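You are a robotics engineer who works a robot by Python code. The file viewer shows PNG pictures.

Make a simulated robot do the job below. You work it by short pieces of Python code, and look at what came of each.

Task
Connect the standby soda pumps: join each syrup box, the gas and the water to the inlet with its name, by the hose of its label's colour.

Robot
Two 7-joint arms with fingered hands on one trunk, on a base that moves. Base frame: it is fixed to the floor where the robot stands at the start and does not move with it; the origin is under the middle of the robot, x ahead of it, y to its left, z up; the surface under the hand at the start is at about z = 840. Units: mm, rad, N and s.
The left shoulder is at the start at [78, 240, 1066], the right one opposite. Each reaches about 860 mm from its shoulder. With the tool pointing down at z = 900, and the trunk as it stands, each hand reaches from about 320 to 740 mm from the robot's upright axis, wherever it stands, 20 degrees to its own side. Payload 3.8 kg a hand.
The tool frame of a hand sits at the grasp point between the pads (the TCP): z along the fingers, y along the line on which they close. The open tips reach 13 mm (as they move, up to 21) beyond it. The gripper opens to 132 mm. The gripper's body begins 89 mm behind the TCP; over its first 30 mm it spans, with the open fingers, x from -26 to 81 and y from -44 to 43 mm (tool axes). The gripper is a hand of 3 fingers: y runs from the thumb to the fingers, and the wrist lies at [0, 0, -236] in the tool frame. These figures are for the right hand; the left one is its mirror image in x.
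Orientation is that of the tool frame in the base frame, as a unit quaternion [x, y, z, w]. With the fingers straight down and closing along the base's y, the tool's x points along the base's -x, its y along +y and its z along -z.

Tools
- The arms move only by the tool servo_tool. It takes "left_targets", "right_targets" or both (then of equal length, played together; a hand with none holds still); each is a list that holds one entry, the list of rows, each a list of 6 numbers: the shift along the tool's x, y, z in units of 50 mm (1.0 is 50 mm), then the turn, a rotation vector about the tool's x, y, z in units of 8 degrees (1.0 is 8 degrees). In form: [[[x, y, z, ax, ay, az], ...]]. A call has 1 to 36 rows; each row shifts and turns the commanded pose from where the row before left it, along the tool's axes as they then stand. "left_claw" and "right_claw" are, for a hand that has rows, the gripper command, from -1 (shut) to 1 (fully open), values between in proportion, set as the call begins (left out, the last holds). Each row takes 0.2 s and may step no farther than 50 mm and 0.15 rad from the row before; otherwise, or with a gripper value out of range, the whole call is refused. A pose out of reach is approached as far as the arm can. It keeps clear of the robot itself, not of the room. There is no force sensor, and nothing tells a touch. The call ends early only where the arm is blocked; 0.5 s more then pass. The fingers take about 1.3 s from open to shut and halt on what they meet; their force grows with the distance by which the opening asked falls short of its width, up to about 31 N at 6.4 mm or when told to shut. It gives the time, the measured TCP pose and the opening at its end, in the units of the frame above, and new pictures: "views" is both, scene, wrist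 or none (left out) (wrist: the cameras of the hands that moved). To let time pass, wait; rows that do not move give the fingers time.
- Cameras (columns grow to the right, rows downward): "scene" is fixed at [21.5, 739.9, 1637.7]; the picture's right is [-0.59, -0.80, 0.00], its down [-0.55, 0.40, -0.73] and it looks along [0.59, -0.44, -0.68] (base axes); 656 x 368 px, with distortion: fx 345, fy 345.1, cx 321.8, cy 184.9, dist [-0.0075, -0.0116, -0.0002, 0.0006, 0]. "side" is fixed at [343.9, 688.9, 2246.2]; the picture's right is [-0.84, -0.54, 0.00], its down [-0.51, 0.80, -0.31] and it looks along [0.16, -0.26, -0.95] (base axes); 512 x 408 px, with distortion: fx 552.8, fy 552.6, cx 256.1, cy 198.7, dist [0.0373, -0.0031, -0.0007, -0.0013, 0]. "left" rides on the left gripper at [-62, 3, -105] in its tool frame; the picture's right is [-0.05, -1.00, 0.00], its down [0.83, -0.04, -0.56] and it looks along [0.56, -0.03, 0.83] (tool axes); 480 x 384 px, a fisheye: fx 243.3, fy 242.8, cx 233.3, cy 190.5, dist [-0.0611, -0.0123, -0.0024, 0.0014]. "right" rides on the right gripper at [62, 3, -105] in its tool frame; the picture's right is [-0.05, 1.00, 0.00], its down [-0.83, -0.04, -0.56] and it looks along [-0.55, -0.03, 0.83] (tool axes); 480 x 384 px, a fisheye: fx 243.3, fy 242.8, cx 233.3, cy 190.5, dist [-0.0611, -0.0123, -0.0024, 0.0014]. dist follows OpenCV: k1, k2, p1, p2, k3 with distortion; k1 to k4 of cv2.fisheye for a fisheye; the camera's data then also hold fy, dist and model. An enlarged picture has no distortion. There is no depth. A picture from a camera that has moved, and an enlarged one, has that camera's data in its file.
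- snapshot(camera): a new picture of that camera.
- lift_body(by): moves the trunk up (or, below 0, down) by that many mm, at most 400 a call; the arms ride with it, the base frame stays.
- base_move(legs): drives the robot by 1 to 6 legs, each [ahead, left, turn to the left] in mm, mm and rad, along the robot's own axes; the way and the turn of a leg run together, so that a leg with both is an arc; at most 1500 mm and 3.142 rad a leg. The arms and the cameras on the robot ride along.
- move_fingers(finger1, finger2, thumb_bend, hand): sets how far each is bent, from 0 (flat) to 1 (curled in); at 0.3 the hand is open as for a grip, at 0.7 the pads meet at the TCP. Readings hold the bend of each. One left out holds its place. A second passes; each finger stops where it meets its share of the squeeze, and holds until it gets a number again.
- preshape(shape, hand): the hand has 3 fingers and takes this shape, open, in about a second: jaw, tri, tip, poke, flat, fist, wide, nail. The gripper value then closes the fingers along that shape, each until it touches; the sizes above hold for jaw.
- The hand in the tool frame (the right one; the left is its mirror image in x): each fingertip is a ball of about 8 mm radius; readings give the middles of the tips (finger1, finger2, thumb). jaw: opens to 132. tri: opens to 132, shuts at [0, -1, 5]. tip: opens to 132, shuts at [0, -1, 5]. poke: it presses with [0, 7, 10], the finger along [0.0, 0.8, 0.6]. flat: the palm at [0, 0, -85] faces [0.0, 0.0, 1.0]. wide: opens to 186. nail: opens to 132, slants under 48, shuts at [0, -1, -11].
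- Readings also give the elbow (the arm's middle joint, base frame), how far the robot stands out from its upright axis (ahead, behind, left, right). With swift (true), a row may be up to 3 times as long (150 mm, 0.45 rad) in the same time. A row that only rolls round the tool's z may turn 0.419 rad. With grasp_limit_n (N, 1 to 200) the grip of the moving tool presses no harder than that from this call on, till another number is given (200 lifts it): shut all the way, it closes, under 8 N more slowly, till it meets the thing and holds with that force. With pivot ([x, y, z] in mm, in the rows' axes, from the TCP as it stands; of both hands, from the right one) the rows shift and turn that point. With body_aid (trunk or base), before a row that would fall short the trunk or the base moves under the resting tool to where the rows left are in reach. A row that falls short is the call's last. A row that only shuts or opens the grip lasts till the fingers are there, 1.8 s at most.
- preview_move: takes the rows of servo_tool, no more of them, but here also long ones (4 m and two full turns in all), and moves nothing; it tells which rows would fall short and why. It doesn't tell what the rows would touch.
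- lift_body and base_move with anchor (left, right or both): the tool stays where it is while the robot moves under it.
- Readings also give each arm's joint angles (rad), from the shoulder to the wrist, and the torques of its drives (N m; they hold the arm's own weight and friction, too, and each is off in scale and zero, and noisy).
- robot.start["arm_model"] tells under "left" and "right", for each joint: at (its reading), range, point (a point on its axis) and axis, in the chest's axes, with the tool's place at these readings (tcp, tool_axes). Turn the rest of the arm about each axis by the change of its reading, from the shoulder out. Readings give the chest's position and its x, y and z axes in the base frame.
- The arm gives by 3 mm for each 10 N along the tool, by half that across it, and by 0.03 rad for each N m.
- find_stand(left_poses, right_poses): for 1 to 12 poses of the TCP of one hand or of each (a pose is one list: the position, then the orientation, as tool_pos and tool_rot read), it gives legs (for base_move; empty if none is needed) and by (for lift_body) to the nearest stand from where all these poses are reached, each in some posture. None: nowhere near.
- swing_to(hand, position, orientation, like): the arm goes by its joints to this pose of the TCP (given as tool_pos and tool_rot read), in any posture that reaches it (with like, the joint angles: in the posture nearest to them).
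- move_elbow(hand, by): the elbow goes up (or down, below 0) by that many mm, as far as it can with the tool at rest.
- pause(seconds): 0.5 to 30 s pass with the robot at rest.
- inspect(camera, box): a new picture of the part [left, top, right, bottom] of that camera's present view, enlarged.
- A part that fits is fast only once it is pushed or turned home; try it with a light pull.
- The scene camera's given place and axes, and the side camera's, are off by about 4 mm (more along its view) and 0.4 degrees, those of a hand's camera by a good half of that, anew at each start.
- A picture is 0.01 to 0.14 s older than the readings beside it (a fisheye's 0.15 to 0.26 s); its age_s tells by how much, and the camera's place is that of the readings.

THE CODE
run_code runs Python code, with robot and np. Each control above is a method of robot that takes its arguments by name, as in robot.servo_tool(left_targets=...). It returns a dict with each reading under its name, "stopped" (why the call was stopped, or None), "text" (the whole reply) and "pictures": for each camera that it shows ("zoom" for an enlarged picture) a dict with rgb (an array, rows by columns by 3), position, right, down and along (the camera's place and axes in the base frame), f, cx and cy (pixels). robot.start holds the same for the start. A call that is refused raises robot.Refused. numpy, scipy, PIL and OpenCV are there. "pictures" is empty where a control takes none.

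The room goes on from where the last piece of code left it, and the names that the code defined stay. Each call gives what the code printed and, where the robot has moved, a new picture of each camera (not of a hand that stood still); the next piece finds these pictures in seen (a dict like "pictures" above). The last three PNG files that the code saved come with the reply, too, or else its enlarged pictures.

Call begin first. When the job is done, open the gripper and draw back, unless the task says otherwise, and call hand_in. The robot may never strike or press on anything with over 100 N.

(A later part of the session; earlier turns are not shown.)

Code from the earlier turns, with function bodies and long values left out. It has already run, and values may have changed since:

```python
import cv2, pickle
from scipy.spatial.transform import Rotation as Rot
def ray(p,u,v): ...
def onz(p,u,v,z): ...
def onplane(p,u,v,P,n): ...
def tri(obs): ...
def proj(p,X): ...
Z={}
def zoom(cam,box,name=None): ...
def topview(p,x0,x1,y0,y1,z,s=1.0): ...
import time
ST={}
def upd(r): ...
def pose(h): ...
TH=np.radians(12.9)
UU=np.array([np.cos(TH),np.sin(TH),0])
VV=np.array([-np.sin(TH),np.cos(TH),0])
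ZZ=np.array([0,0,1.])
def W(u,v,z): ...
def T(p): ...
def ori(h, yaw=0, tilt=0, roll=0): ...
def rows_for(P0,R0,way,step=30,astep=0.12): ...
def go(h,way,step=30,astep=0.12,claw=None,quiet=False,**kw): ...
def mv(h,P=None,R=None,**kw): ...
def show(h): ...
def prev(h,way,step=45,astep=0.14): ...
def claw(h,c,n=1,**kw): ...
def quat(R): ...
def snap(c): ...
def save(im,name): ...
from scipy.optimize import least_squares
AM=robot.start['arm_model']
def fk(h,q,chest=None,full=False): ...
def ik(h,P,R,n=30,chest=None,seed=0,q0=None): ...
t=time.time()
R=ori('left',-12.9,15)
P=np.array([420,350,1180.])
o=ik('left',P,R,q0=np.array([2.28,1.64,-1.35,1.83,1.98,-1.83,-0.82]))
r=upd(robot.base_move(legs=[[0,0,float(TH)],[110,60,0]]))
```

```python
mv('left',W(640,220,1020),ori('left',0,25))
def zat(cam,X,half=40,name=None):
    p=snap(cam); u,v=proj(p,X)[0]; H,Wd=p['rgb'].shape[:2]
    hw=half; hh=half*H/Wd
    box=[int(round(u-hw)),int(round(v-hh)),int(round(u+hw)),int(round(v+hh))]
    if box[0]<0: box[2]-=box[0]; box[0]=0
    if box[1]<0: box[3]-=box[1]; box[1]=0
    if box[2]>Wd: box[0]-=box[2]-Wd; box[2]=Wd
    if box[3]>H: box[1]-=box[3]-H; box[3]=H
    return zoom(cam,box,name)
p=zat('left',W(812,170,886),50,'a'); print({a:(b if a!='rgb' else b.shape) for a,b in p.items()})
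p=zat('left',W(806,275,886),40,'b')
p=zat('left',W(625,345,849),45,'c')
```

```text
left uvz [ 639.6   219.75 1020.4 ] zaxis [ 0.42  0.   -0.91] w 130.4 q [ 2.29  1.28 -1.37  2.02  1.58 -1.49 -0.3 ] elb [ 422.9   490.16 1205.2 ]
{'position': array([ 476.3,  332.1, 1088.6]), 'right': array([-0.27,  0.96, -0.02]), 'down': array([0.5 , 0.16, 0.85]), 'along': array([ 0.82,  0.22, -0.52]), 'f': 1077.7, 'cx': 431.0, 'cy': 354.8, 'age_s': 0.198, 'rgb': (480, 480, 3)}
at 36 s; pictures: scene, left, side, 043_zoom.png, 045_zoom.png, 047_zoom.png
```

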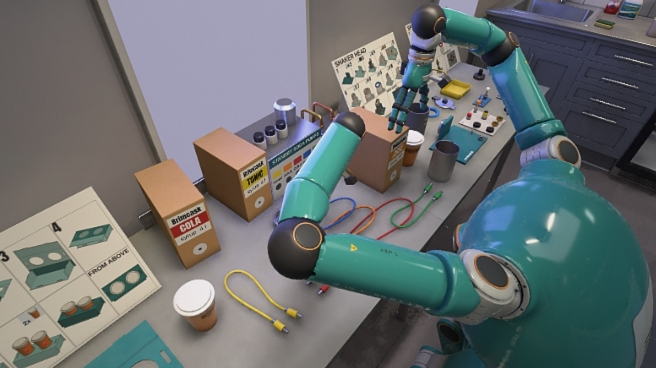

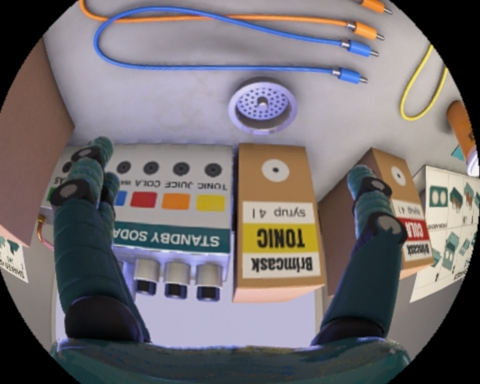

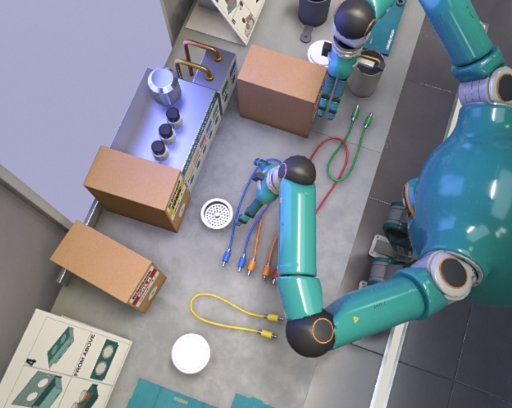

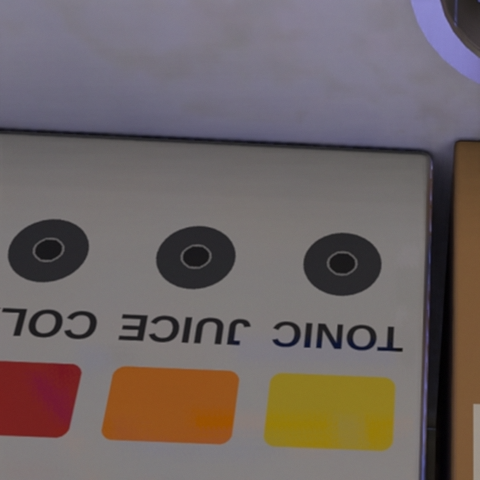

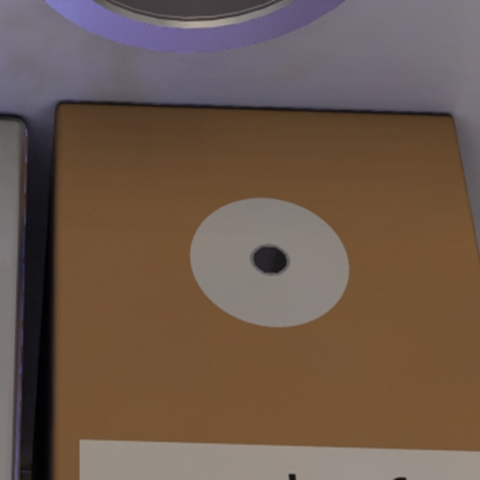

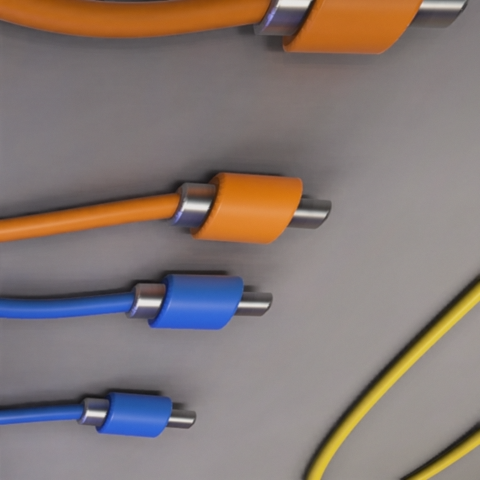

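```python
def rect(p,C,e1,e2,h1,h2,s):
    a=np.arange(-h1*s,h1*s+1)/s; b=np.arange(-h2*s,h2*s+1)/s
    A,B=np.meshgrid(a,b)
    X=C+A[...,None]*e1+B[...,None]*e2
    uv=proj(p,X.reshape(-1,3)).reshape(A.shape+(2,)).astype(np.float32)
    im=cv2.remap(p['rgb'],uv[...,0],uv[...,1],cv2.INTER_LINEAR,borderValue=(255,0,255))
    return im
def fitcirc(x,y):
    A=np.stack([x,y,np.ones_like(x)],1); c=np.linalg.lstsq(A,x*x+y*y,rcond=None)[0]
    cx,cy=c[0]/2,c[1]/2; return cx,cy,np.sqrt(c[2]+cx*cx+cy*cy)
def disc(p,C,n,rad,dark=True,search=14,dbg=None):
    # centre of a disc in the plane through C with inward normal n
    e1=np.cross(n,ZZ); e1/=np.linalg.norm(e1); e2=-ZZ; s=8; h=int(rad+search+3)
    im=rect(p,C,e1,e2,h,h,s); g=im.astype(np.float32)
    g=g.mean(2) if dark else g[...,2]
    g=cv2.GaussianBlur(g,(0,0),1.0)
    ang=np.linspace(0,2*np.pi,120,endpoint=False); ca,sa=np.cos(ang),np.sin(ang)
    def samp(x,y): return cv2.remap(g,((x+h)*s).astype(np.float32),((y+h)*s).astype(np.float32),cv2.INTER_LINEAR)
    cs=np.arange(-search,search+.1,0.5); CX,CY=[z.ravel()[:,None] for z in np.meshgrid(cs,cs)]
    sg=1 if dark else -1
    d=sg*(samp(CX+(rad+1.3)*ca,CY+(rad+1.3)*sa)-samp(CX+(rad-1.3)*ca,CY+(rad-1.3)*sa))
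    i=np.argmax(np.clip(d,-25,25).mean(1)); cx,cy,r=CX[i,0],CY[i,0],rad
    for it,wd in enumerate([2.2,1.2]):
        rr=np.arange(r-wd,r+wd,0.05)
        pr=samp(cx+rr[None]*ca[:,None],cy+rr[None]*sa[:,None]); gr=sg*np.gradient(pr,axis=1)
        gr=cv2.GaussianBlur(gr,(9,1),2.0)
        k=gr.argmax(1); st=gr.max(1); x=cx+rr[k]*ca; y=cy+rr[k]*sa
        ok=(st>0.45*np.percentile(st,70))&(k>0)&(k<len(rr)-1)
        # ransac
        rs=np.random.RandomState(0); idx=np.where(ok)[0]; best=None
        if len(idx)<15: return None
        for _ in range(80):
            j=rs.choice(idx,3,replace=False)
            try: a,b,c=fitcirc(x[j],y[j])
            except Exception: continue
            inl=ok&(np.abs(np.hypot(x-a,y-b)-c)<0.2)
            if best is None or inl.sum()>best.sum(): best=inl
        cx,cy,r=fitcirc(x[best],y[best])
    if dbg is not None:
        im=im.copy()
        for a,b in zip(x[best],y[best]): cv2.circle(im,(int((a+h)*s),int((b+h)*s)),1,(0,255,0),-1)
        dbg.append(cv2.resize(im,(240,240)))
    return dict(X=C+cx*e1+cy*e2,r=r,n=int(best.sum()),pts=C+x[best,None]*e1+y[best,None]*e2)
CN=np.array([np.cos(np.radians(1.5)),np.sin(np.radians(1.5)),0])
SK={'tonic':W(812,195,885),'juice':W(812,149,885),'cola':W(812,103.5,885),'water':W(812,58,885),'gas':W(812,12,885),'Btonic':W(806,280,885),'Bcola':np.array([667,665,885.])}
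NN={k:UU for k in SK}; NN['Bcola']=CN
OBS=[]
def survey(h,names,dbg=None):
    P,R=pose(h)
    for k in names:
        p0=snap(h); d=np.linalg.norm(SK[k]-p0['position']); rad=20 if k[0]=='B' else 12
        o=SK[k]-p0['position']
        if o@p0['along']/d<0.55: continue
        p=zat(h,SK[k],max(40,int(243*(rad+16)/d)))
        f=disc(p,SK[k],NN[k],rad,k[0]!='B',dbg=dbg)
        if f and f['n']>70:
            OBS.append(dict(h=h,k=k,P=P,R=R,p={a:b for a,b in p0.items() if a!='rgb'},X=f['X'],r=f['r']))
            print(k,T(f['X']),round(f['r'],2),f['n'])
        else: print(k,'no',f and f['n'])
dbg=[]
survey('left',['tonic','juice','cola','Btonic','Bcola'],dbg)
save(np.hstack(dbg),'a.png')
```

```text
tonic [812.   198.39 889.32] 12.15 120
juice [812.   152.69 889.15] 12.14 120
cola [812.   107.23 889.14] 12.16 120
Btonic [806.   285.1  888.86] 19.35 112
Bcola no 52
at 36 s; pictures: a.png
```

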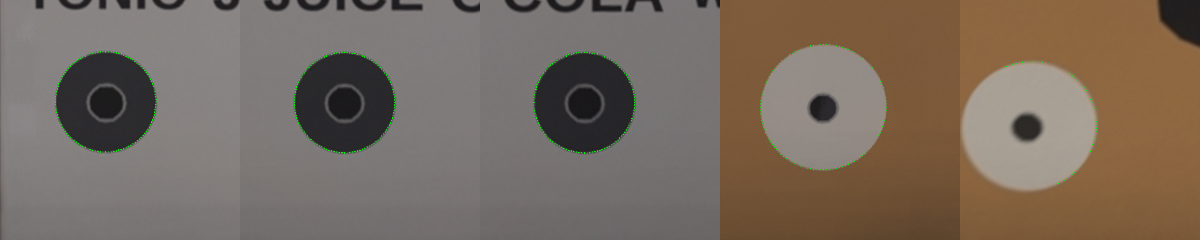

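```python
for k,X in dict(tonic=(812,198.4,889),juice=(812,152.7,889),cola=(812,107.2,889),water=(812,61.7,889),gas=(812,16,889),Btonic=(806,285,889)).items(): SK[k]=W(*X)
SK['Bcola']=SK['Bcola']+np.array([0,6,-2.])
names=['tonic','juice','cola','water','gas','Btonic']
dbg=[]
for (u,v,z,yaw,tilt,roll) in [(700,130,950,0,35,0),(740,110,940,-15,10,0),(735,200,950,-35,15,0),(735,150,950,30,15,-10),(720,260,980,0,5,0),(680,300,940,-20,40,-15),(740,330,940,20,20,0)]:
    r=mv('left',W(u,v,z),ori('left',yaw,tilt,roll))
    survey('left',names,dbg)
print(len(OBS))
```

```text
left uvz [700.61 129.56 950.4 ] zaxis [ 0.58  0.   -0.82] w 130.4 q [ 2.21  0.97 -1.49  1.91  1.21 -1.36 -0.07] elb [ 486.45  416.   1173.7 ]
tonic [812.   197.7  889.15] 12.06 120
juice [812.   152.46 889.1 ] 12.06 120
cola [812.   107.4  889.16] 12.09 120
water [812.    62.2  889.11] 12.07 120
gas [812.    17.06 889.12] 12.09 120
Btonic no 61
left uvz [741.08 109.62 939.8 ] zaxis [ 0.17 -0.05 -0.98] w 130.4 q [ 2.18  0.75 -1.41  1.24  1.68 -1.48 -0.86] elb [ 511.41  347.6  1154.9 ]
tonic no 58
juice [812.   153.09 890.64] 12.06 120
cola [812.   108.07 890.25] 12.13 120
water [812.    62.76 889.78] 12.18 120
gas [812.    17.15 889.27] 12.22 120
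Btonic [806.   283.51 891.24] 19.33 91
left uvz [732.91 198.49 949.6 ] zaxis [ 0.21 -0.15 -0.97] w 130.4 q [ 2.08  1.06 -1.34  1.48  1.69 -1.39 -1.29] elb [ 475.74  447.18 1155.  ]
tonic [812.   198.58 888.65] 12.2 120
juice [812.   152.57 888.12] 12.26 120
cola [812.   106.48 887.76] 12.34 120
water [812.    59.87 887.23] 12.4 120
gas [812.    12.97 886.73] 12.45 120
Btonic [806.   285.31 888.93] 19.3 120
left uvz [736.37 151.32 951.8 ] zaxis [ 0.31 -0.01 -0.95] w 130.4 q [ 2.18  0.91 -1.44  1.5   1.55 -1.4   0.07] elb [ 495.7   400.85 1166.7 ]
tonic [812.   198.96 887.03] 12.27 119
juice [812.   152.82 887.92] 12.18 119
cola [812.   107.44 888.81] 12.11 120
water [812.    62.26 889.6 ] 11.99 120
gas [812.    17.67 890.44] 11.88 115
Btonic no 61
left uvz [720.81 259.43 976.8 ] zaxis [ 0.08 -0.01 -1.  ] w 130.4 q [ 2.14  1.07 -1.36  1.36  1.75 -1.63 -0.81] elb [ 470.9   447.98 1166.7 ]
tonic [812.   197.46 889.84] 12.22 120
juice [812.   151.39 889.24] 12.27 120
cola no 28
water no 21
gas [812.    11.97 887.36] 12.38 105
Btonic [806.   284.45 890.06] 19.39 109
left uvz [679.03 300.08 941.6 ] zaxis [ 0.54 -0.4  -0.74] w 130.4 q [ 1.82  1.69 -1.3   2.06  1.6  -0.73 -0.95] elb [ 323.04  588.53 1146.6 ]
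tonic [812.   196.4  890.04] 12.14 120
juice [812.   150.69 890.11] 12.16 120
cola [812.   104.85 890.07] 12.16 120
water [812.    59.17 890.18] 12.18 120
gas no 30
Btonic [806.   282.59 889.61] 19.14 120
left uvz [738.64 330.13 940.9 ] zaxis [ 0.32  0.12 -0.94] w 130.4 q [ 2.06  1.26 -1.4   1.62  1.47 -1.45 -0.38] elb [ 439.47  498.47 1152.2 ]
tonic [812.   198.18 888.44] 12.07 120
juice [812.   152.89 888.26] 11.98 109
Btonic [806.   284.61 888.27] 19.5 85
37
at 48 s; pictures: scene, left, side, 181_zoom.png, 184_zoom.png, 190_zoom.png
```

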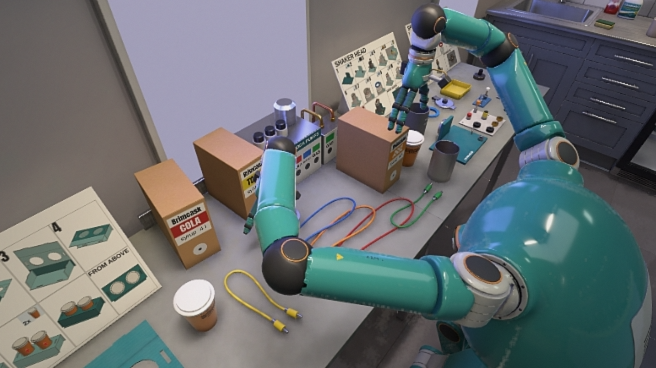

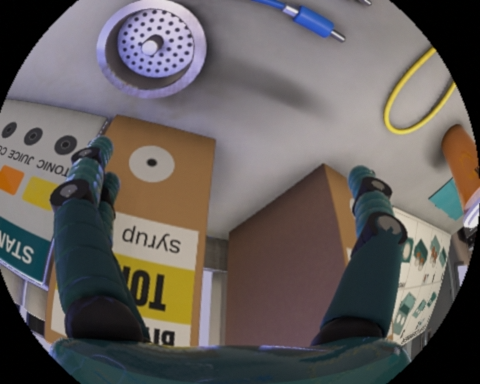

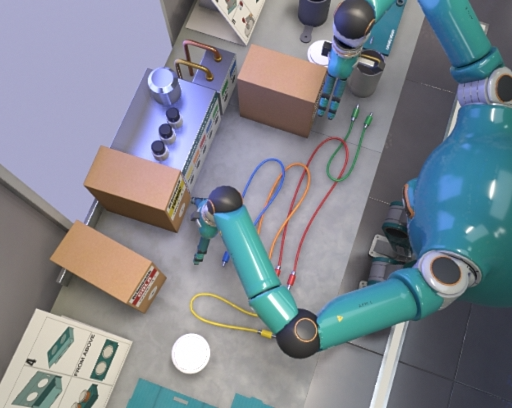

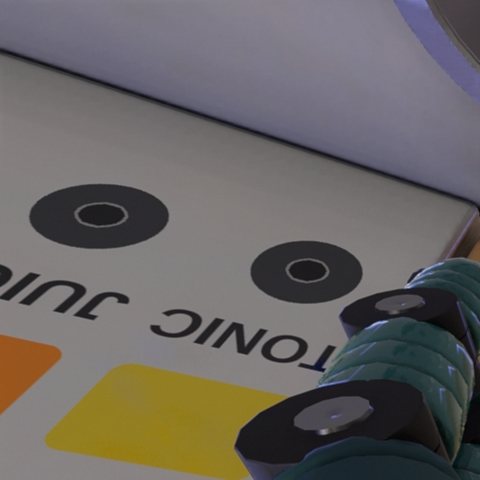

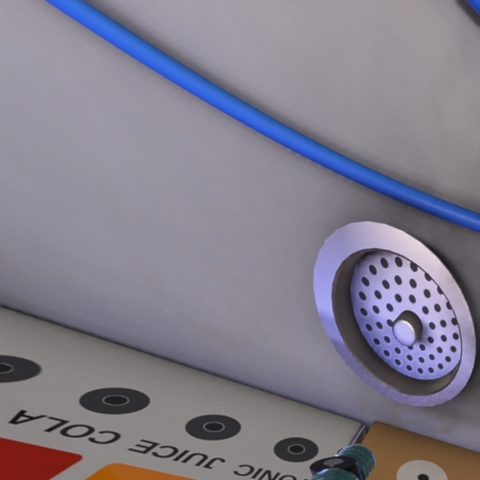

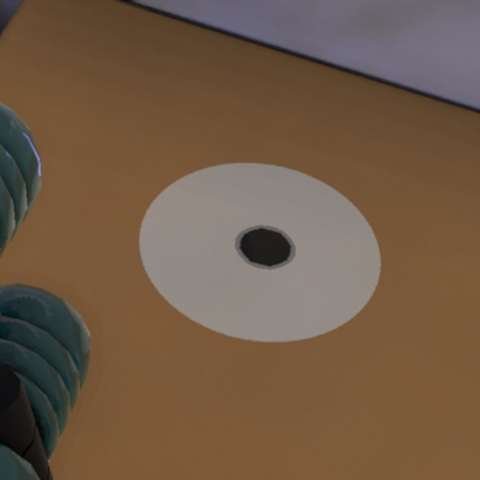

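```python
def camR(p): return np.stack([p['right'],p['down'],p['along']],1)
def bundle(OBS,h,verbose=True):
    ob=[o for o in OBS if o['h']==h and o['k'] in ['tonic','juice','cola','water','gas']]
    keys=[]; 
    for o in ob:
        kk=tuple(o['P'])
        if kk not in keys: keys.append(kk)
        o['vi']=keys.index(kk)
    idx={'tonic':2,'juice':1,'cola':0,'water':-1,'gas':-2}
    def f(x):
        c=x[:3]; yaw=x[3]; sp=x[4]; r0=x[5]; dt=x[6:9]; dr=x[9:12]; res=[]
        n=Rot.from_euler('z',TH+yaw).apply([1,0,0]); e=np.cross(ZZ,n)
        for o in ob:
            xv=x[12+6*o['vi']:18+6*o['vi']]
            Rc=camR(o['p']); d=Rc.T@(o['X']-o['p']['position'])
            Rv=Rot.from_rotvec(xv[3:]).as_matrix()
            pos=o['P']+xv[:3]+Rv@(o['p']['position']-o['P']+o['R']@dt)
            Rc2=Rv@Rc@Rot.from_rotvec(dr).as_matrix()
            X=W(*c)+e*sp*idx[o['k']]
            dd=Rc2.T@(X-pos)
            res+=list(np.cross(dd/np.linalg.norm(dd),d/np.linalg.norm(d))/0.0008)
            res.append((np.linalg.norm(d)*r0/o['r']-np.linalg.norm(dd))/1.0)
        res+=list(dt/2.2)+list(dr/0.004)
        for i in range(len(keys)): res+=list(x[12+6*i:15+6*i]/0.8)+list(x[15+6*i:18+6*i]/0.006)
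        return np.array(res)
    x0=np.zeros(12+6*len(keys)); x0[:6]=[812,107,889,0,45.4,12.1]
    s=least_squares(f,x0,x_scale='jac'); x=s.x
    print('c',x[:3],'yaw',np.degrees(x[3]),'sp',x[4],'r',x[5],'dt',x[6:9],'dr',np.degrees(x[9:12]),'rms',np.sqrt(np.mean(s.fun**2)))
    for i in range(len(keys)): print(x[12+6*i:15+6*i],np.degrees(x[15+6*i:18+6*i]))
    return x
xl=bundle(OBS,'left')
```

```text
c [813.46 108.15 891.68] yaw -0.0778817116521711 sp 45.30702516162989 r 12.1231317368764 dt [ 2.61 -0.67 -1.45] dr [ 0.02 -0.   -0.06] rms 0.5540129760470798
[ 0.36 -0.09 -0.26] [0.02 0.01 0.02]
[-0.59  0.02  0.32] [ 0.08  0.01 -0.02]
[-0.88 -0.33 -0.  ] [-0.18  0.11  0.25]
[ 0.92 -0.1  -0.37] [ 0.01 -0.06  0.45]
[0.54 0.21 0.72] [ 0.25 -0.24 -1.06]
[ 0.29 -0.35 -0.86] [-0.06  0.19  0.43]
[-0.09  0.49 -0.27] [0.21 0.16 0.29]
[-0.54  0.15  0.72] [-0.23 -0.15 -0.16]
at 48 s; pictures: none, as the robot has not moved
```

```python
DT={'left':xl[6:9].copy(),'right':np.zeros(3)}
_zoom0=zoom
def fixp(p,cam):
    if cam in DT:
        p=dict(p); p['position']=p['position']+pose(cam)[1]@DT[cam]
    return p
def zoom(cam,box,name=None):
    p=fixp(_zoom0(cam,box),cam)
    if name: Z[name]=p
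    return p
def snap(c): return fixp(robot.snapshot(camera=c)['pictures'][c],c)
for k,i in {'tonic':2,'juice':1,'cola':0,'water':-1,'gas':-2}.items(): SK[k]=W(813.5,108.15+45.3*i,891.7)
OBS0=OBS; OBS=[]
mv('left',W(640,345,925),ori('left',90,0))
pa=zat('left',W(642,347,849),75,'pa')
im=rect(pa,W(642,347,855),-VV,-UU,45,45,9); save(im,'a.png')
mv('left',W(600,375,925),ori('left',90,-15))
pb=zat('left',W(642,347,849),75,'pb')
im=rect(pb,W(642,347,855),-VV,-UU,45,45,9); save(im,'b.png')
print(T(pa['position']),T(pb['position']))
```

```text
left uvz [641.85 345.12 923.3 ] zaxis [-0. -0. -1.] w 130.4 q [ 2.01  1.39 -1.38  1.71  1.79 -1.57  0.76] elb [ 407.96  532.87 1150.9 ]
left uvz [600.45 376.25 925.6 ] zaxis [ 0.01 -0.26 -0.97] w 130.4 q [ 1.88  1.66 -1.31  1.8   2.01 -1.4   0.57] elb [ 335.25  578.66 1150.5 ]
[ 643.11  286.25 1030.65] [ 602.37  346.13 1044.12]
at 51 s; pictures: scene, left, side, a.png, b.png
```

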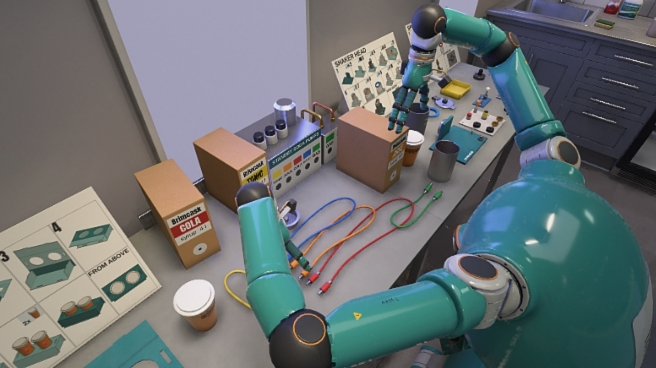

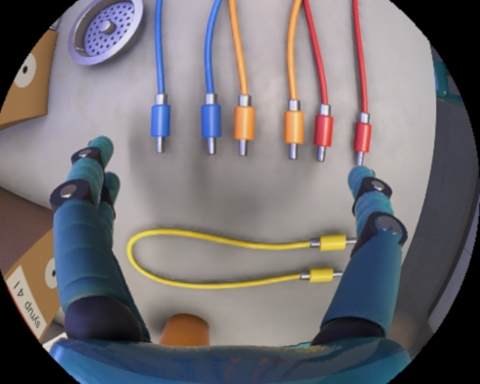

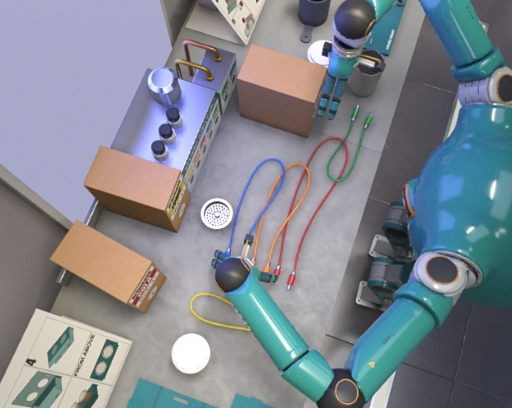

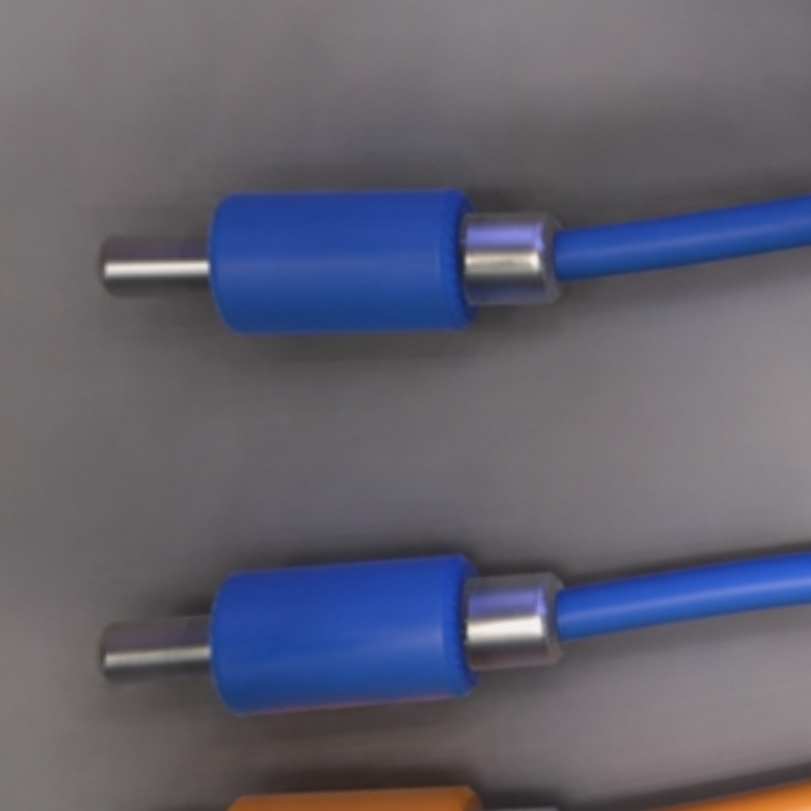

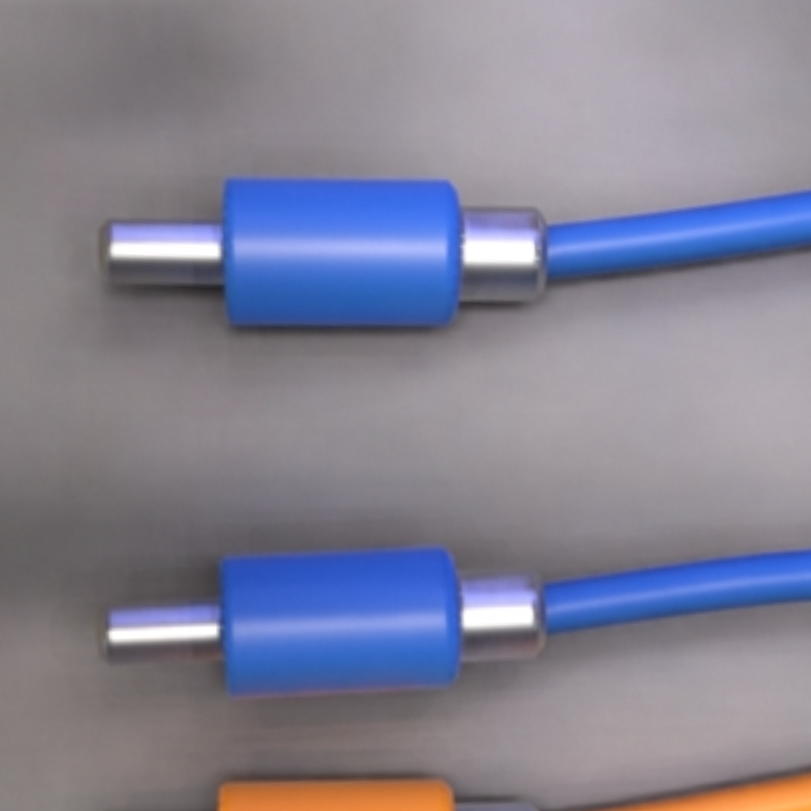

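```python
PARTS={'pin':[(0,2.7),(0.25,3.25),(0.8,3.5),(14,3.5)],'body':[(14,7.3),(14.2,7.8),(14.7,8),(38.6,8),(39.6,7.6),(40,6.7)],'fer':[(40,5.2),(48.4,5.2),(49.3,4.9),(49.6,4.2)]}
def perp(a):
    e1=np.cross(a,ZZ); e1/=np.linalg.norm(e1); return e1,np.cross(a,e1)
def part_pts(tip,a,name,n=96):
    e1,e2=perp(a); th=np.linspace(0,2*np.pi,n,endpoint=False)
    L=np.array([(s,r*np.cos(t),r*np.sin(t)) for s,r in PARTS[name] for t in th])
    return L, tip-L[:,:1]*a+L[:,1:2]*e1+L[:,2:3]*e2
def contour(p,tip,a,name,ds):
    L,X=part_pts(tip,a,name); uv=proj(p,X)
    hi=cv2.convexHull(uv.astype(np.float32),returnPoints=False)[:,0]
    H=uv[hi]; HL=L[hi]; H2=np.vstack([H,H[:1]]); HL2=np.vstack([HL,HL[:1]])
    d=np.linalg.norm(np.diff(H2,axis=0),axis=1); cs=np.concatenate([[0],np.cumsum(d)])
    t=np.arange(0,cs[-1],ds); j=np.clip(np.searchsorted(cs,t,side='right')-1,0,len(d)-1); f=((t-cs[j])/np.maximum(d[j],1e-9))[:,None]
    Ls=HL2[j]*(1-f)+HL2[j+1]*f
    tg=(H2[j+1]-H2[j])/np.maximum(d[j],1e-9)[:,None]; nr=np.stack([tg[:,1],-tg[:,0]],1)
    q=H2[j]*(1-f)+H2[j+1]*f
    nr*=np.sign(((q-H.mean(0))*nr).sum(1))[:,None]
    return Ls,nr,H
def L2X(L,tip,a):
    e1,e2=perp(a); return tip-L[:,:1]*a+L[:,1:2]*e1+L[:,2:3]*e2
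def inside(H,q,m=0): 
    Hc=H.astype(np.float32).reshape(-1,1,2); return np.array([cv2.pointPolygonTest(Hc,(float(x),float(y)),True)>-m for x,y in q])
HUE={'blue':112,'orange':12,'red':177,'yellow':26,'green':66}
def colmask(rgb,col):
    hsv=cv2.cvtColor(rgb,cv2.COLOR_RGB2HSV).astype(np.float32)
    dh=np.abs((hsv[...,0]-HUE[col]+90)%180-90)
    return np.clip((12-dh)/4,0,1)*np.clip((hsv[...,1]-70)/50,0,1)*np.clip((hsv[...,2]-15)/15,0,1)
def fitplug(ps,tip,a,col,prior=None,wds=(3,2,1.2,0.7,0.5),usepin=True,out=None):
    if isinstance(ps,dict): ps=[ps]
    tip=np.array(tip,float); a=np.array(a,float)/np.linalg.norm(a); tip0,a0=tip.copy(),a.copy()
    pre=[(cv2.GaussianBlur(p['rgb'].astype(np.float32),(0,0),0.8),colmask(p['rgb'],col)) for p in ps]
    for it,wd in enumerate(wds):
        data=[]
        for p,(im,mk) in zip(ps,pre):
            sc=p['f']/((tip-20*a-p['position'])@p['along'])
            C={k:contour(p,tip,a,k,0.6*sc) for k in PARTS}
            rear=(p['position']-(tip-27*a))@a<0
            for k in (['body','pin'] if (usepin and wd<=1.25) else ['body']):
                L,nr,H=C[k]; q=proj(p,L2X(L,tip,a)); ok=(q[:,0]>3)&(q[:,1]>3)&(q[:,0]<im.shape[1]-4)&(q[:,1]<im.shape[0]-4)
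                if k=='pin': ok&=~inside(C['body'][2],q,0.6*sc)
                elif rear: ok&=~inside(C['fer'][2],q,0.5*sc)
                else: ok&=~inside(C['pin'][2],q,0.5*sc)
                L,nr,q=L[ok],nr[ok],q[ok]
                if len(L)==0: continue
                w=wd if k=='body' else min(wd,0.7)
                tt=np.arange(-(w+0.5)*sc,(w+0.5)*sc,0.5); mx=(q[:,:1]+tt*nr[:,:1]).astype(np.float32); my=(q[:,1:]+tt*nr[:,1:]).astype(np.float32)
                pr=cv2.remap(im,mx,my,cv2.INTER_LINEAR)
                kk=max(2,int(0.4*sc*2))
                if k=='body':
                    ch=pr-pr.mean(2,keepdims=True); g=np.linalg.norm(np.gradient(ch,axis=1),axis=2)+0.25*np.abs(np.gradient(pr.mean(2),axis=1))
                    m=cv2.remap(mk,mx,my,cv2.INTER_LINEAR); mi=np.roll(m,kk,1); mo=np.roll(m,-kk,1)
                    g=g*np.clip(mi-0.7*mo,0,1)
                else: g=np.linalg.norm(np.gradient(pr,axis=1),axis=2)*np.exp(-0.5*(tt/sc/0.6)**2)
                g=cv2.GaussianBlur(g.astype(np.float32),(7,1),1.2); g[:,:kk]=0; g[:,-kk:]=0
                j=g.argmax(1); st=g.max(1); ok=(st>max(0.35,0.2*np.percentile(st,80)))&(j>kk)&(j<len(tt)-kk-1)
                data.append((p,L[ok],nr[ok],(q+tt[j][:,None]*nr)[ok],sc,k))
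        e1,e2=perp(a); c=tip-27*a
        def unp(x):
            aa=a+x[3]*e1+x[4]*e2; aa/=np.linalg.norm(aa); return c+x[:3]+27*aa,aa
        def f(x):
            t,aa=unp(x); res=[((proj(p,L2X(L,t,aa))-q)*nr).sum(1)/sc*(1 if k=='body' else 0.7) for p,L,nr,q,sc,k in data if len(L)]
            pw=prior or (0.01,0.3)
            if it<2: pw=(max(pw[0],0.15),max(pw[1],6))
            res.append([((t-27*aa)-(tip0-27*a0))@(c-ps[0]['position'])/np.linalg.norm(c-ps[0]['position'])*pw[0],(aa-a0)@e2*pw[1]])
            return np.concatenate(res)
        s=least_squares(f,np.zeros(5),loss='cauchy',f_scale=max(0.1,wd/5),x_scale=[1,1,1,.03,.03]); tip,a=unp(s.x)
    ims=[]
    for p in ps:
        im=cv2.resize(p['rgb'],None,fx=1.6,fy=1.6,interpolation=cv2.INTER_CUBIC)
        im=(255*(im/255.)**0.75).astype(np.uint8)
        for k in PARTS:
            L,nr,H=contour(p,tip,a,k,5)
            for x,y in (proj(p,L2X(L,tip,a))+0.5)*1.6-0.5: cv2.circle(im,(int(round(x)),int(round(y))),1,(255,255,255),-1)
        for pp,L,nr,q,sc,k in data:
            if pp is p:
                for x,y in (q+0.5)*1.6-0.5: cv2.circle(im,(int(round(x)),int(round(y))),1,(255,0,255),-1)
        ims.append(im)
    if out:
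        hh=max(i.shape[0] for i in ims); save(np.hstack([np.pad(i,((0,hh-i.shape[0]),(0,0),(0,0))) for i in ims]),out)
    r=s.fun[:-2]
    return tip,a,dict(n=len(r),inl=int((np.abs(r)<0.15).sum()),med=round(float(np.median(np.abs(r))),3))
def ang(a):
    t=T(a); return np.degrees([np.arctan2(t[1],t[0]),np.arcsin(t[2])])
for p,o in [(pa,'a.png'),(pb,'b.png')]:
    for u in [618,658]:
        t,a,i=fitplug(p,W(u,381,855),VV,'blue',out=o); print(T(t),ang(a),i)
```

```text
[613.6  383.01 848.91] [94.58  3.52] {'n': 156, 'inl': 138, 'med': 0.054}
[657.68 381.39 851.73] [91.33  1.52] {'n': 168, 'inl': 150, 'med': 0.004}
[617.91 381.48 841.87] [92.54 -4.52] {'n': 171, 'inl': 108, 'med': 0.104}
[660.58 381.36 850.11] [90.15  1.85] {'n': 169, 'inl': 136, 'med': 0.049}
at 51 s; pictures: a.png, b.png
```

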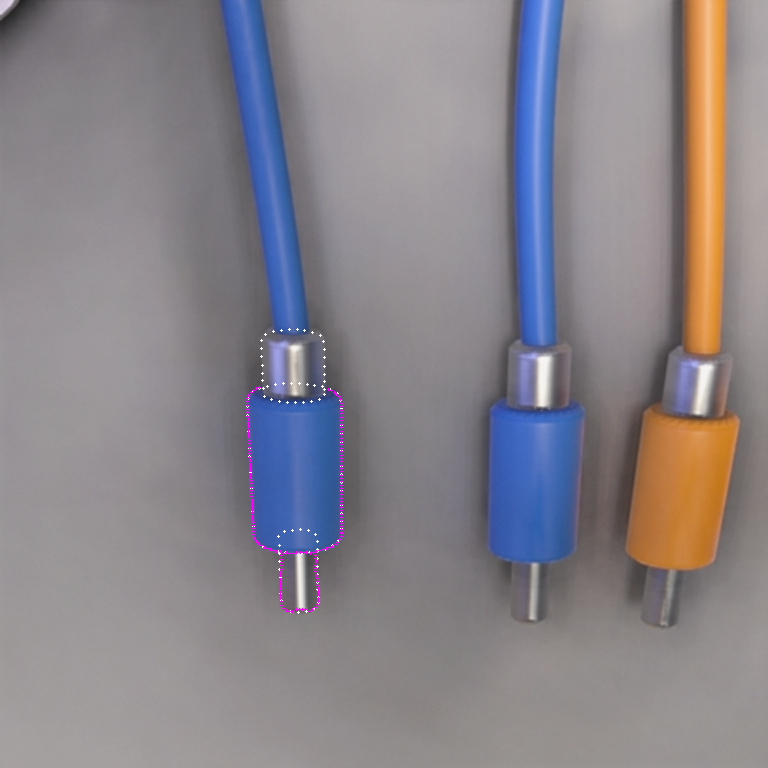

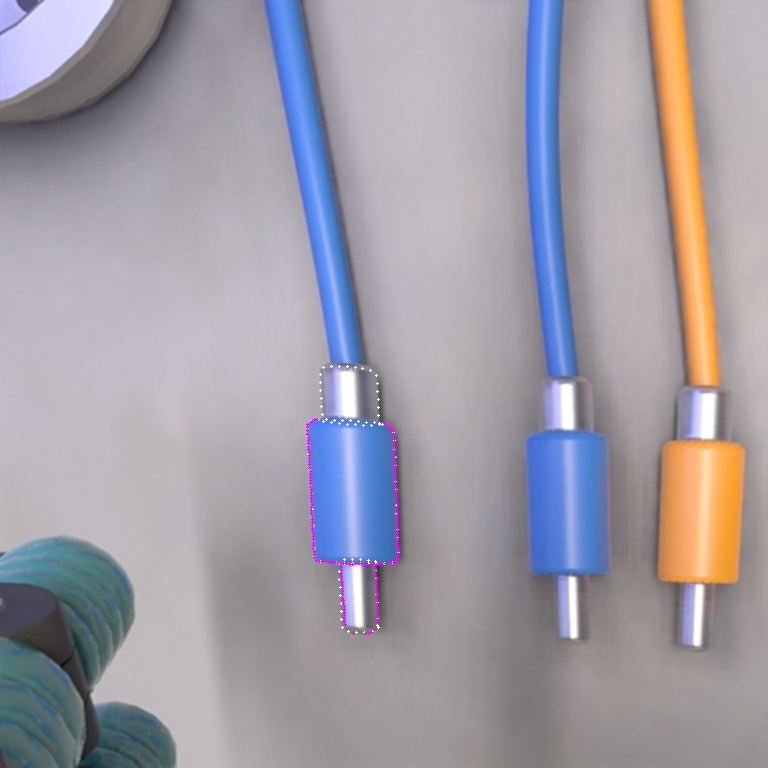

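```python
def grasp_pose(h,tip,yaw,d=20.5,tilt=8,pre=6,roll=0,z=None):
    a=Rot.from_euler('z',TH+np.radians(yaw)).apply([1,0,0])
    R=ori(h,yaw+(-pre if h=='left' else pre),tilt,roll)
    c=tip-(14+d)*a
    P=c-5*R[:,2]+ (R[:,2]@a)*5*a + 0.5*R[:,1]*0
    if z is not None: P[2]=z
    return P,R
P,R=grasp_pose('left',W(658.5,381.3,854),91)
claw('left',-0.55,6)
mv('left',P+[0,0,32],R)
p=zat('left',W(658.5,357,854),45,'p')
t,a,i=fitplug(p,W(658.5,381.3,853),VV,'blue',out='a.png'); print(T(t),ang(a),i,ST['left_fingertips'])
```

```text
left uvz [658.45 345.93 890.1 ] zaxis [ 0.02  0.13 -0.99] w 29.7 q [ 1.98  1.29 -1.42  1.67  1.65 -1.59  0.74] elb [ 432.98  510.42 1141.3 ]
[659.35 381.58 849.73] [90.9   2.73] {'n': 146, 'inl': 137, 'med': 0.006} [[-12.3, 22.8, 5.7], [11.7, 21.8, 5.5], [0.6, -24.5, 3.8]]
at 56 s; pictures: scene, left, side, a.png
```

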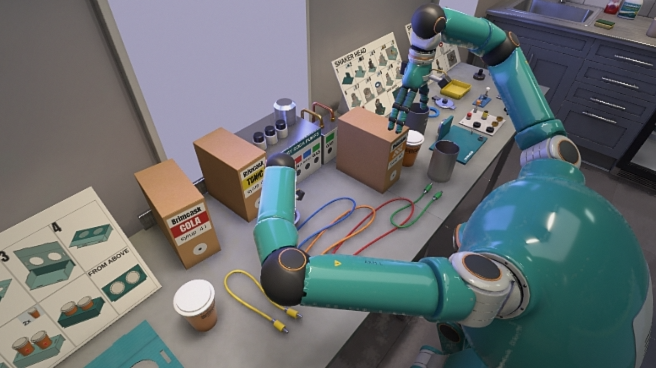

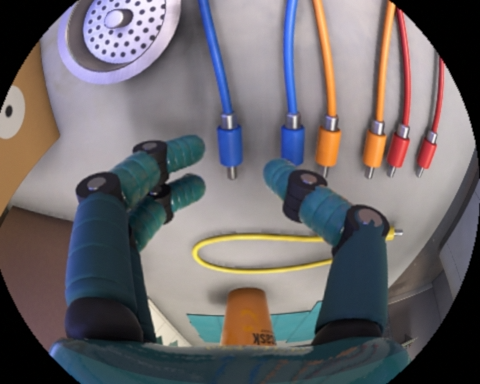

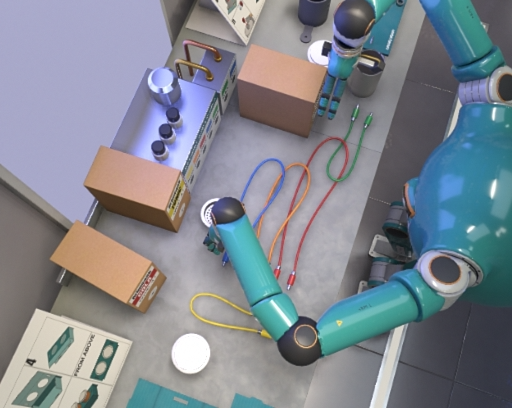

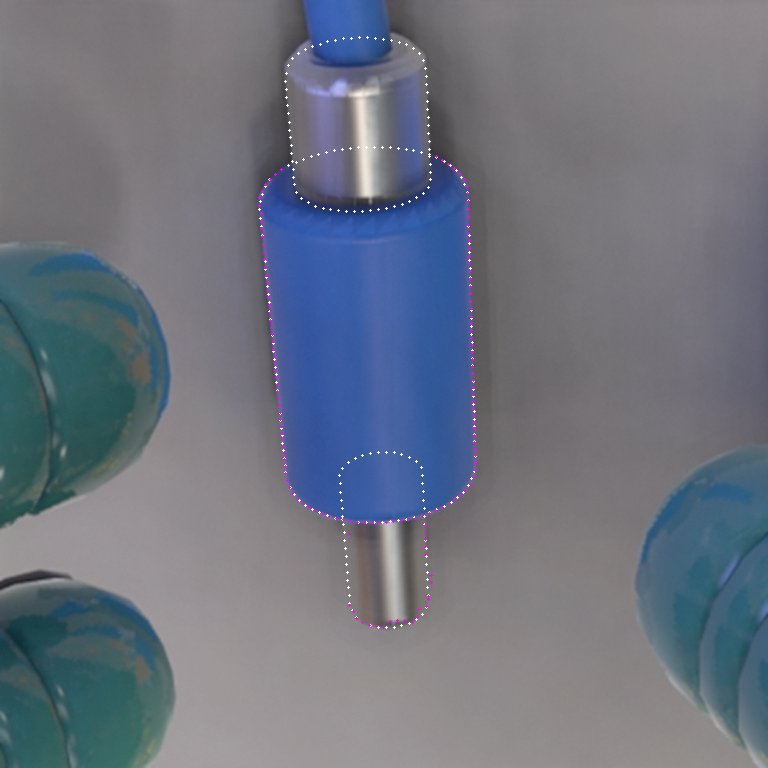

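```python
def jac(h,q):
    P0,R0=fk(h,q); J=np.zeros((6,7))
    for i in range(7):
        qq=np.array(q,float); qq[i]+=1e-4; P,R=fk(h,qq)
        J[:3,i]=(P-P0)/1e-4/1000; J[3:,i]=Rot.from_matrix(R@R0.T).as_rotvec()/1e-4
    return J
def tq(h): return np.array(ST[h+'_joint torques'])
def force(h,t0):
    J=jac(h,ST[h+'_joint angles'])[:3]; w=np.array([.3,.3,.4,.4,1,1,1])
    return T(np.linalg.lstsq(J.T*w[:,None],(tq(h)-t0)*w,rcond=None)[0])
def tips(h):
    P,R=pose(h); return P+np.array(ST[h+'_fingertips'])@R.T
def step(h,d,dR=None,n=1,**kw):
    # relative move of the commanded pose (world axes)
    P,R=pose(h); rv=np.zeros(3) if dR is None else R.T@np.array(dR)
    row=[float(x) for x in list(R.T@np.array(d,float)/50/n)+list(rv/np.radians(8)/n)]
    r=upd(robot.servo_tool(**{h+'_targets':[[row]*n]},**kw))
    if r['stopped']: print('STOPPED',r['stopped'])
    return r
P,R=grasp_pose('left',W(659,381.4,861),91)
mv('left',P,R,step=10); t0=tq('left')
for i in range(6):
    step('left',[0,0,-2]); print(T(pose('left')[0]),tips('left')[:,2],force('left',t0),tq('left'),ST['left_gripper_width'])
    if force('left',t0)[2]<-8: break
p=zat('left',W(658.5,357,850),50,'p')
t,a,i=fitplug(p,W(659,381.3,850),VV,'blue',out='a.png'); print(T(t),ang(a),i,ST['left_fingertips'])
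```

```text
left uvz [659.23 347.09 865.5 ] zaxis [ 0.01  0.14 -0.99] w 29.7 q [ 1.94  1.27 -1.43  1.67  1.61 -1.55  0.74] elb [ 433.99  513.47 1131.8 ]
[658.18 347.43 864.7 ] [857.2  860.77 861.16] [ 0.07  0.16 -0.56] [12.66  6.68  4.75 -0.82 -0.02 -0.21 -0.05] 29.7
[658.52 347.15 863.1 ] [855.6  859.17 859.56] [ 0.19 -0.25 -0.81] [12.72  5.63  4.8  -0.95 -0.03 -0.23  0.01] 29.7
[657.16 347.46 861.1 ] [853.6  857.17 857.56] [ 0.19 -0.2  -1.14] [12.51  5.72  4.72 -0.84 -0.04 -0.22  0.01] 29.7
[658.42 347.58 857.2 ] [849.65 853.26 853.69] [ 0.2  -0.29 -0.92] [12.61  5.7   4.83 -0.75 -0.05 -0.21  0.01] 29.6
[658.67 348.24 857.4 ] [850.58 853.47 853.86] [ 0.17 -0.09 -2.03] [11.94  5.77  4.53 -0.83 -0.02 -0.21 -0.01] 29.2
[659.21 347.91 855.2 ] [849.86 851.45 851.45] [-0.5  -0.56 -4.4 ] [10.61  5.53  3.9  -0.33  0.23 -0.15 -0.03] 30.2
[659.64 381.45 852.43] [90.97  2.85] {'n': 141, 'inl': 137, 'med': 0.01} [[-11.7, 21.6, 3.8], [11.7, 21.8, 5.5], [0.6, -24.5, 3.8]]
at 61 s; pictures: scene, left, side, a.png
```

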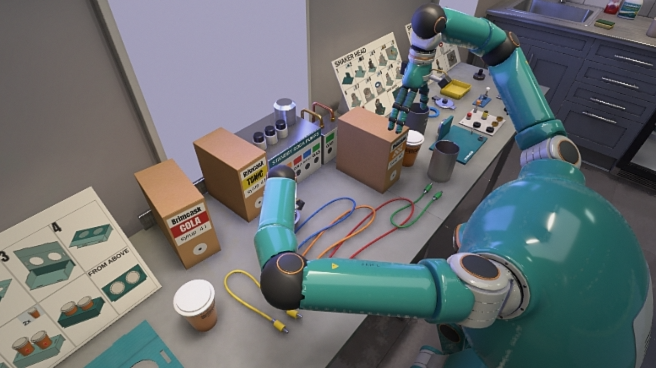

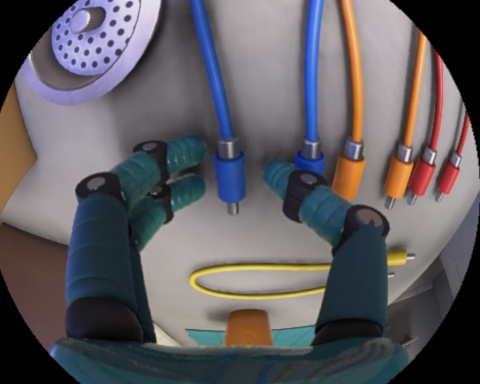

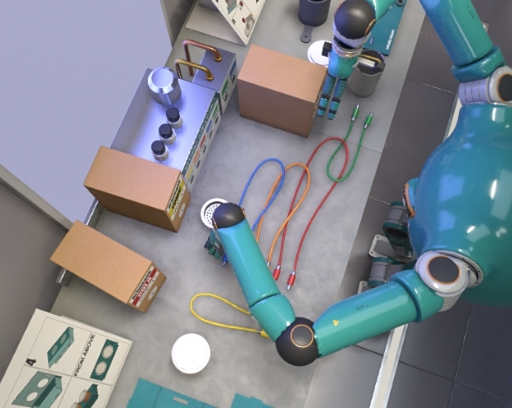

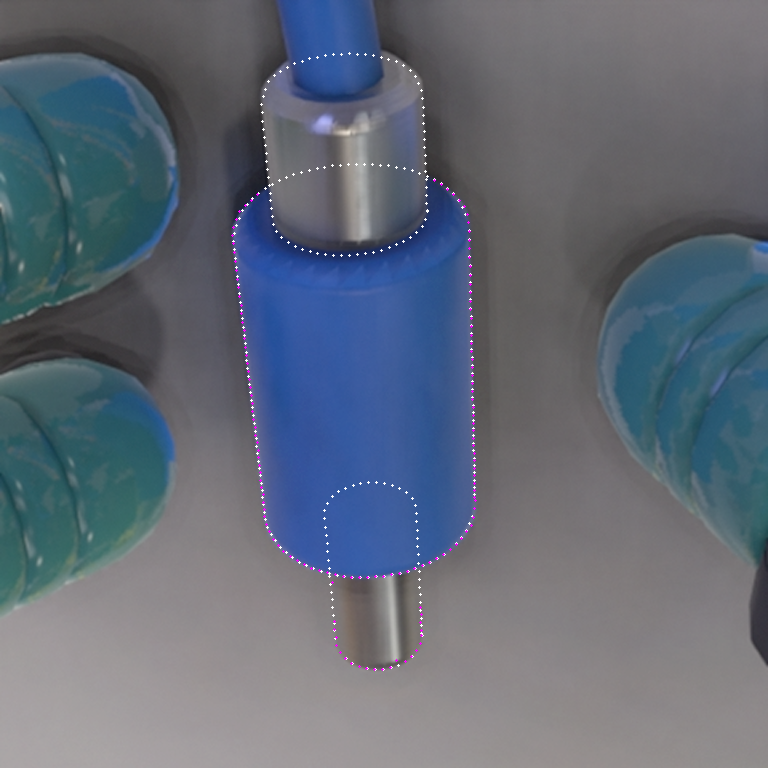

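```python
CAL=[Z['p']]
step('left',[0,0,1.2])
claw('left',-1,3)
print(ST['left_gripper_width'],ST['left_fingertips'],force('left',t0))
def inhand(h,col,init=None,out='a.png',**kw):
    P,R=pose(h); fx=1 if h=='left' else -1
    tl,al=init if init is not None else IH.get(h)
    p=zat(h,P+R@(tl-22*al),50,'ih')
    t,a,i=fitplug(p,P+R@tl,R@al,col,out=out,**kw)
    IH[h]=(R.T@(t-P),R.T@a)
    print('tip tool',IH[h][0],'yaw,pitch tool',np.degrees([np.arctan2(IH[h][1][1],fx*IH[h][1][0]),np.arcsin(IH[h][1][2])]),'| world',T(t),ang(a),i,ST[h+'_fingertips'])
    return t,a
IH={}
P,R=pose('left'); inhand('left','blue',(R.T@(W(659.5,381.4,851)-P),R.T@VV),'a.png')
step('left',[0,0,30],n=3)
inhand('left','blue',out='b.png')
```

```text
10.6 [[-11.6, 10.8, 4.0], [11.9, 11.1, 5.7], [0.0, -13.7, 2.4]] [-0.31 -0.1  -2.47]
tip tool [31.97 -5.05  9.73] yaw,pitch tool [-6.51  8.92] | world [657.03 381.22 850.21] [91.6 -0.8] {'n': 75, 'inl': 71, 'med': 0.028} [[-11.6, 10.8, 4.0], [11.9, 11.1, 5.7], [0.0, -13.7, 2.4]]
tip tool [32.13 -5.2   9.83] yaw,pitch tool [-6.23  7.6 ] | world [657.1  382.29 879.75] [91.34  0.53] {'n': 87, 'inl': 80, 'med': 0.032} [[-11.6, 10.8, 4.0], [11.9, 11.1, 5.7], [0.0, -13.7, 2.4]]
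at 64 s; pictures: scene, left, side, a.png, b.png
```

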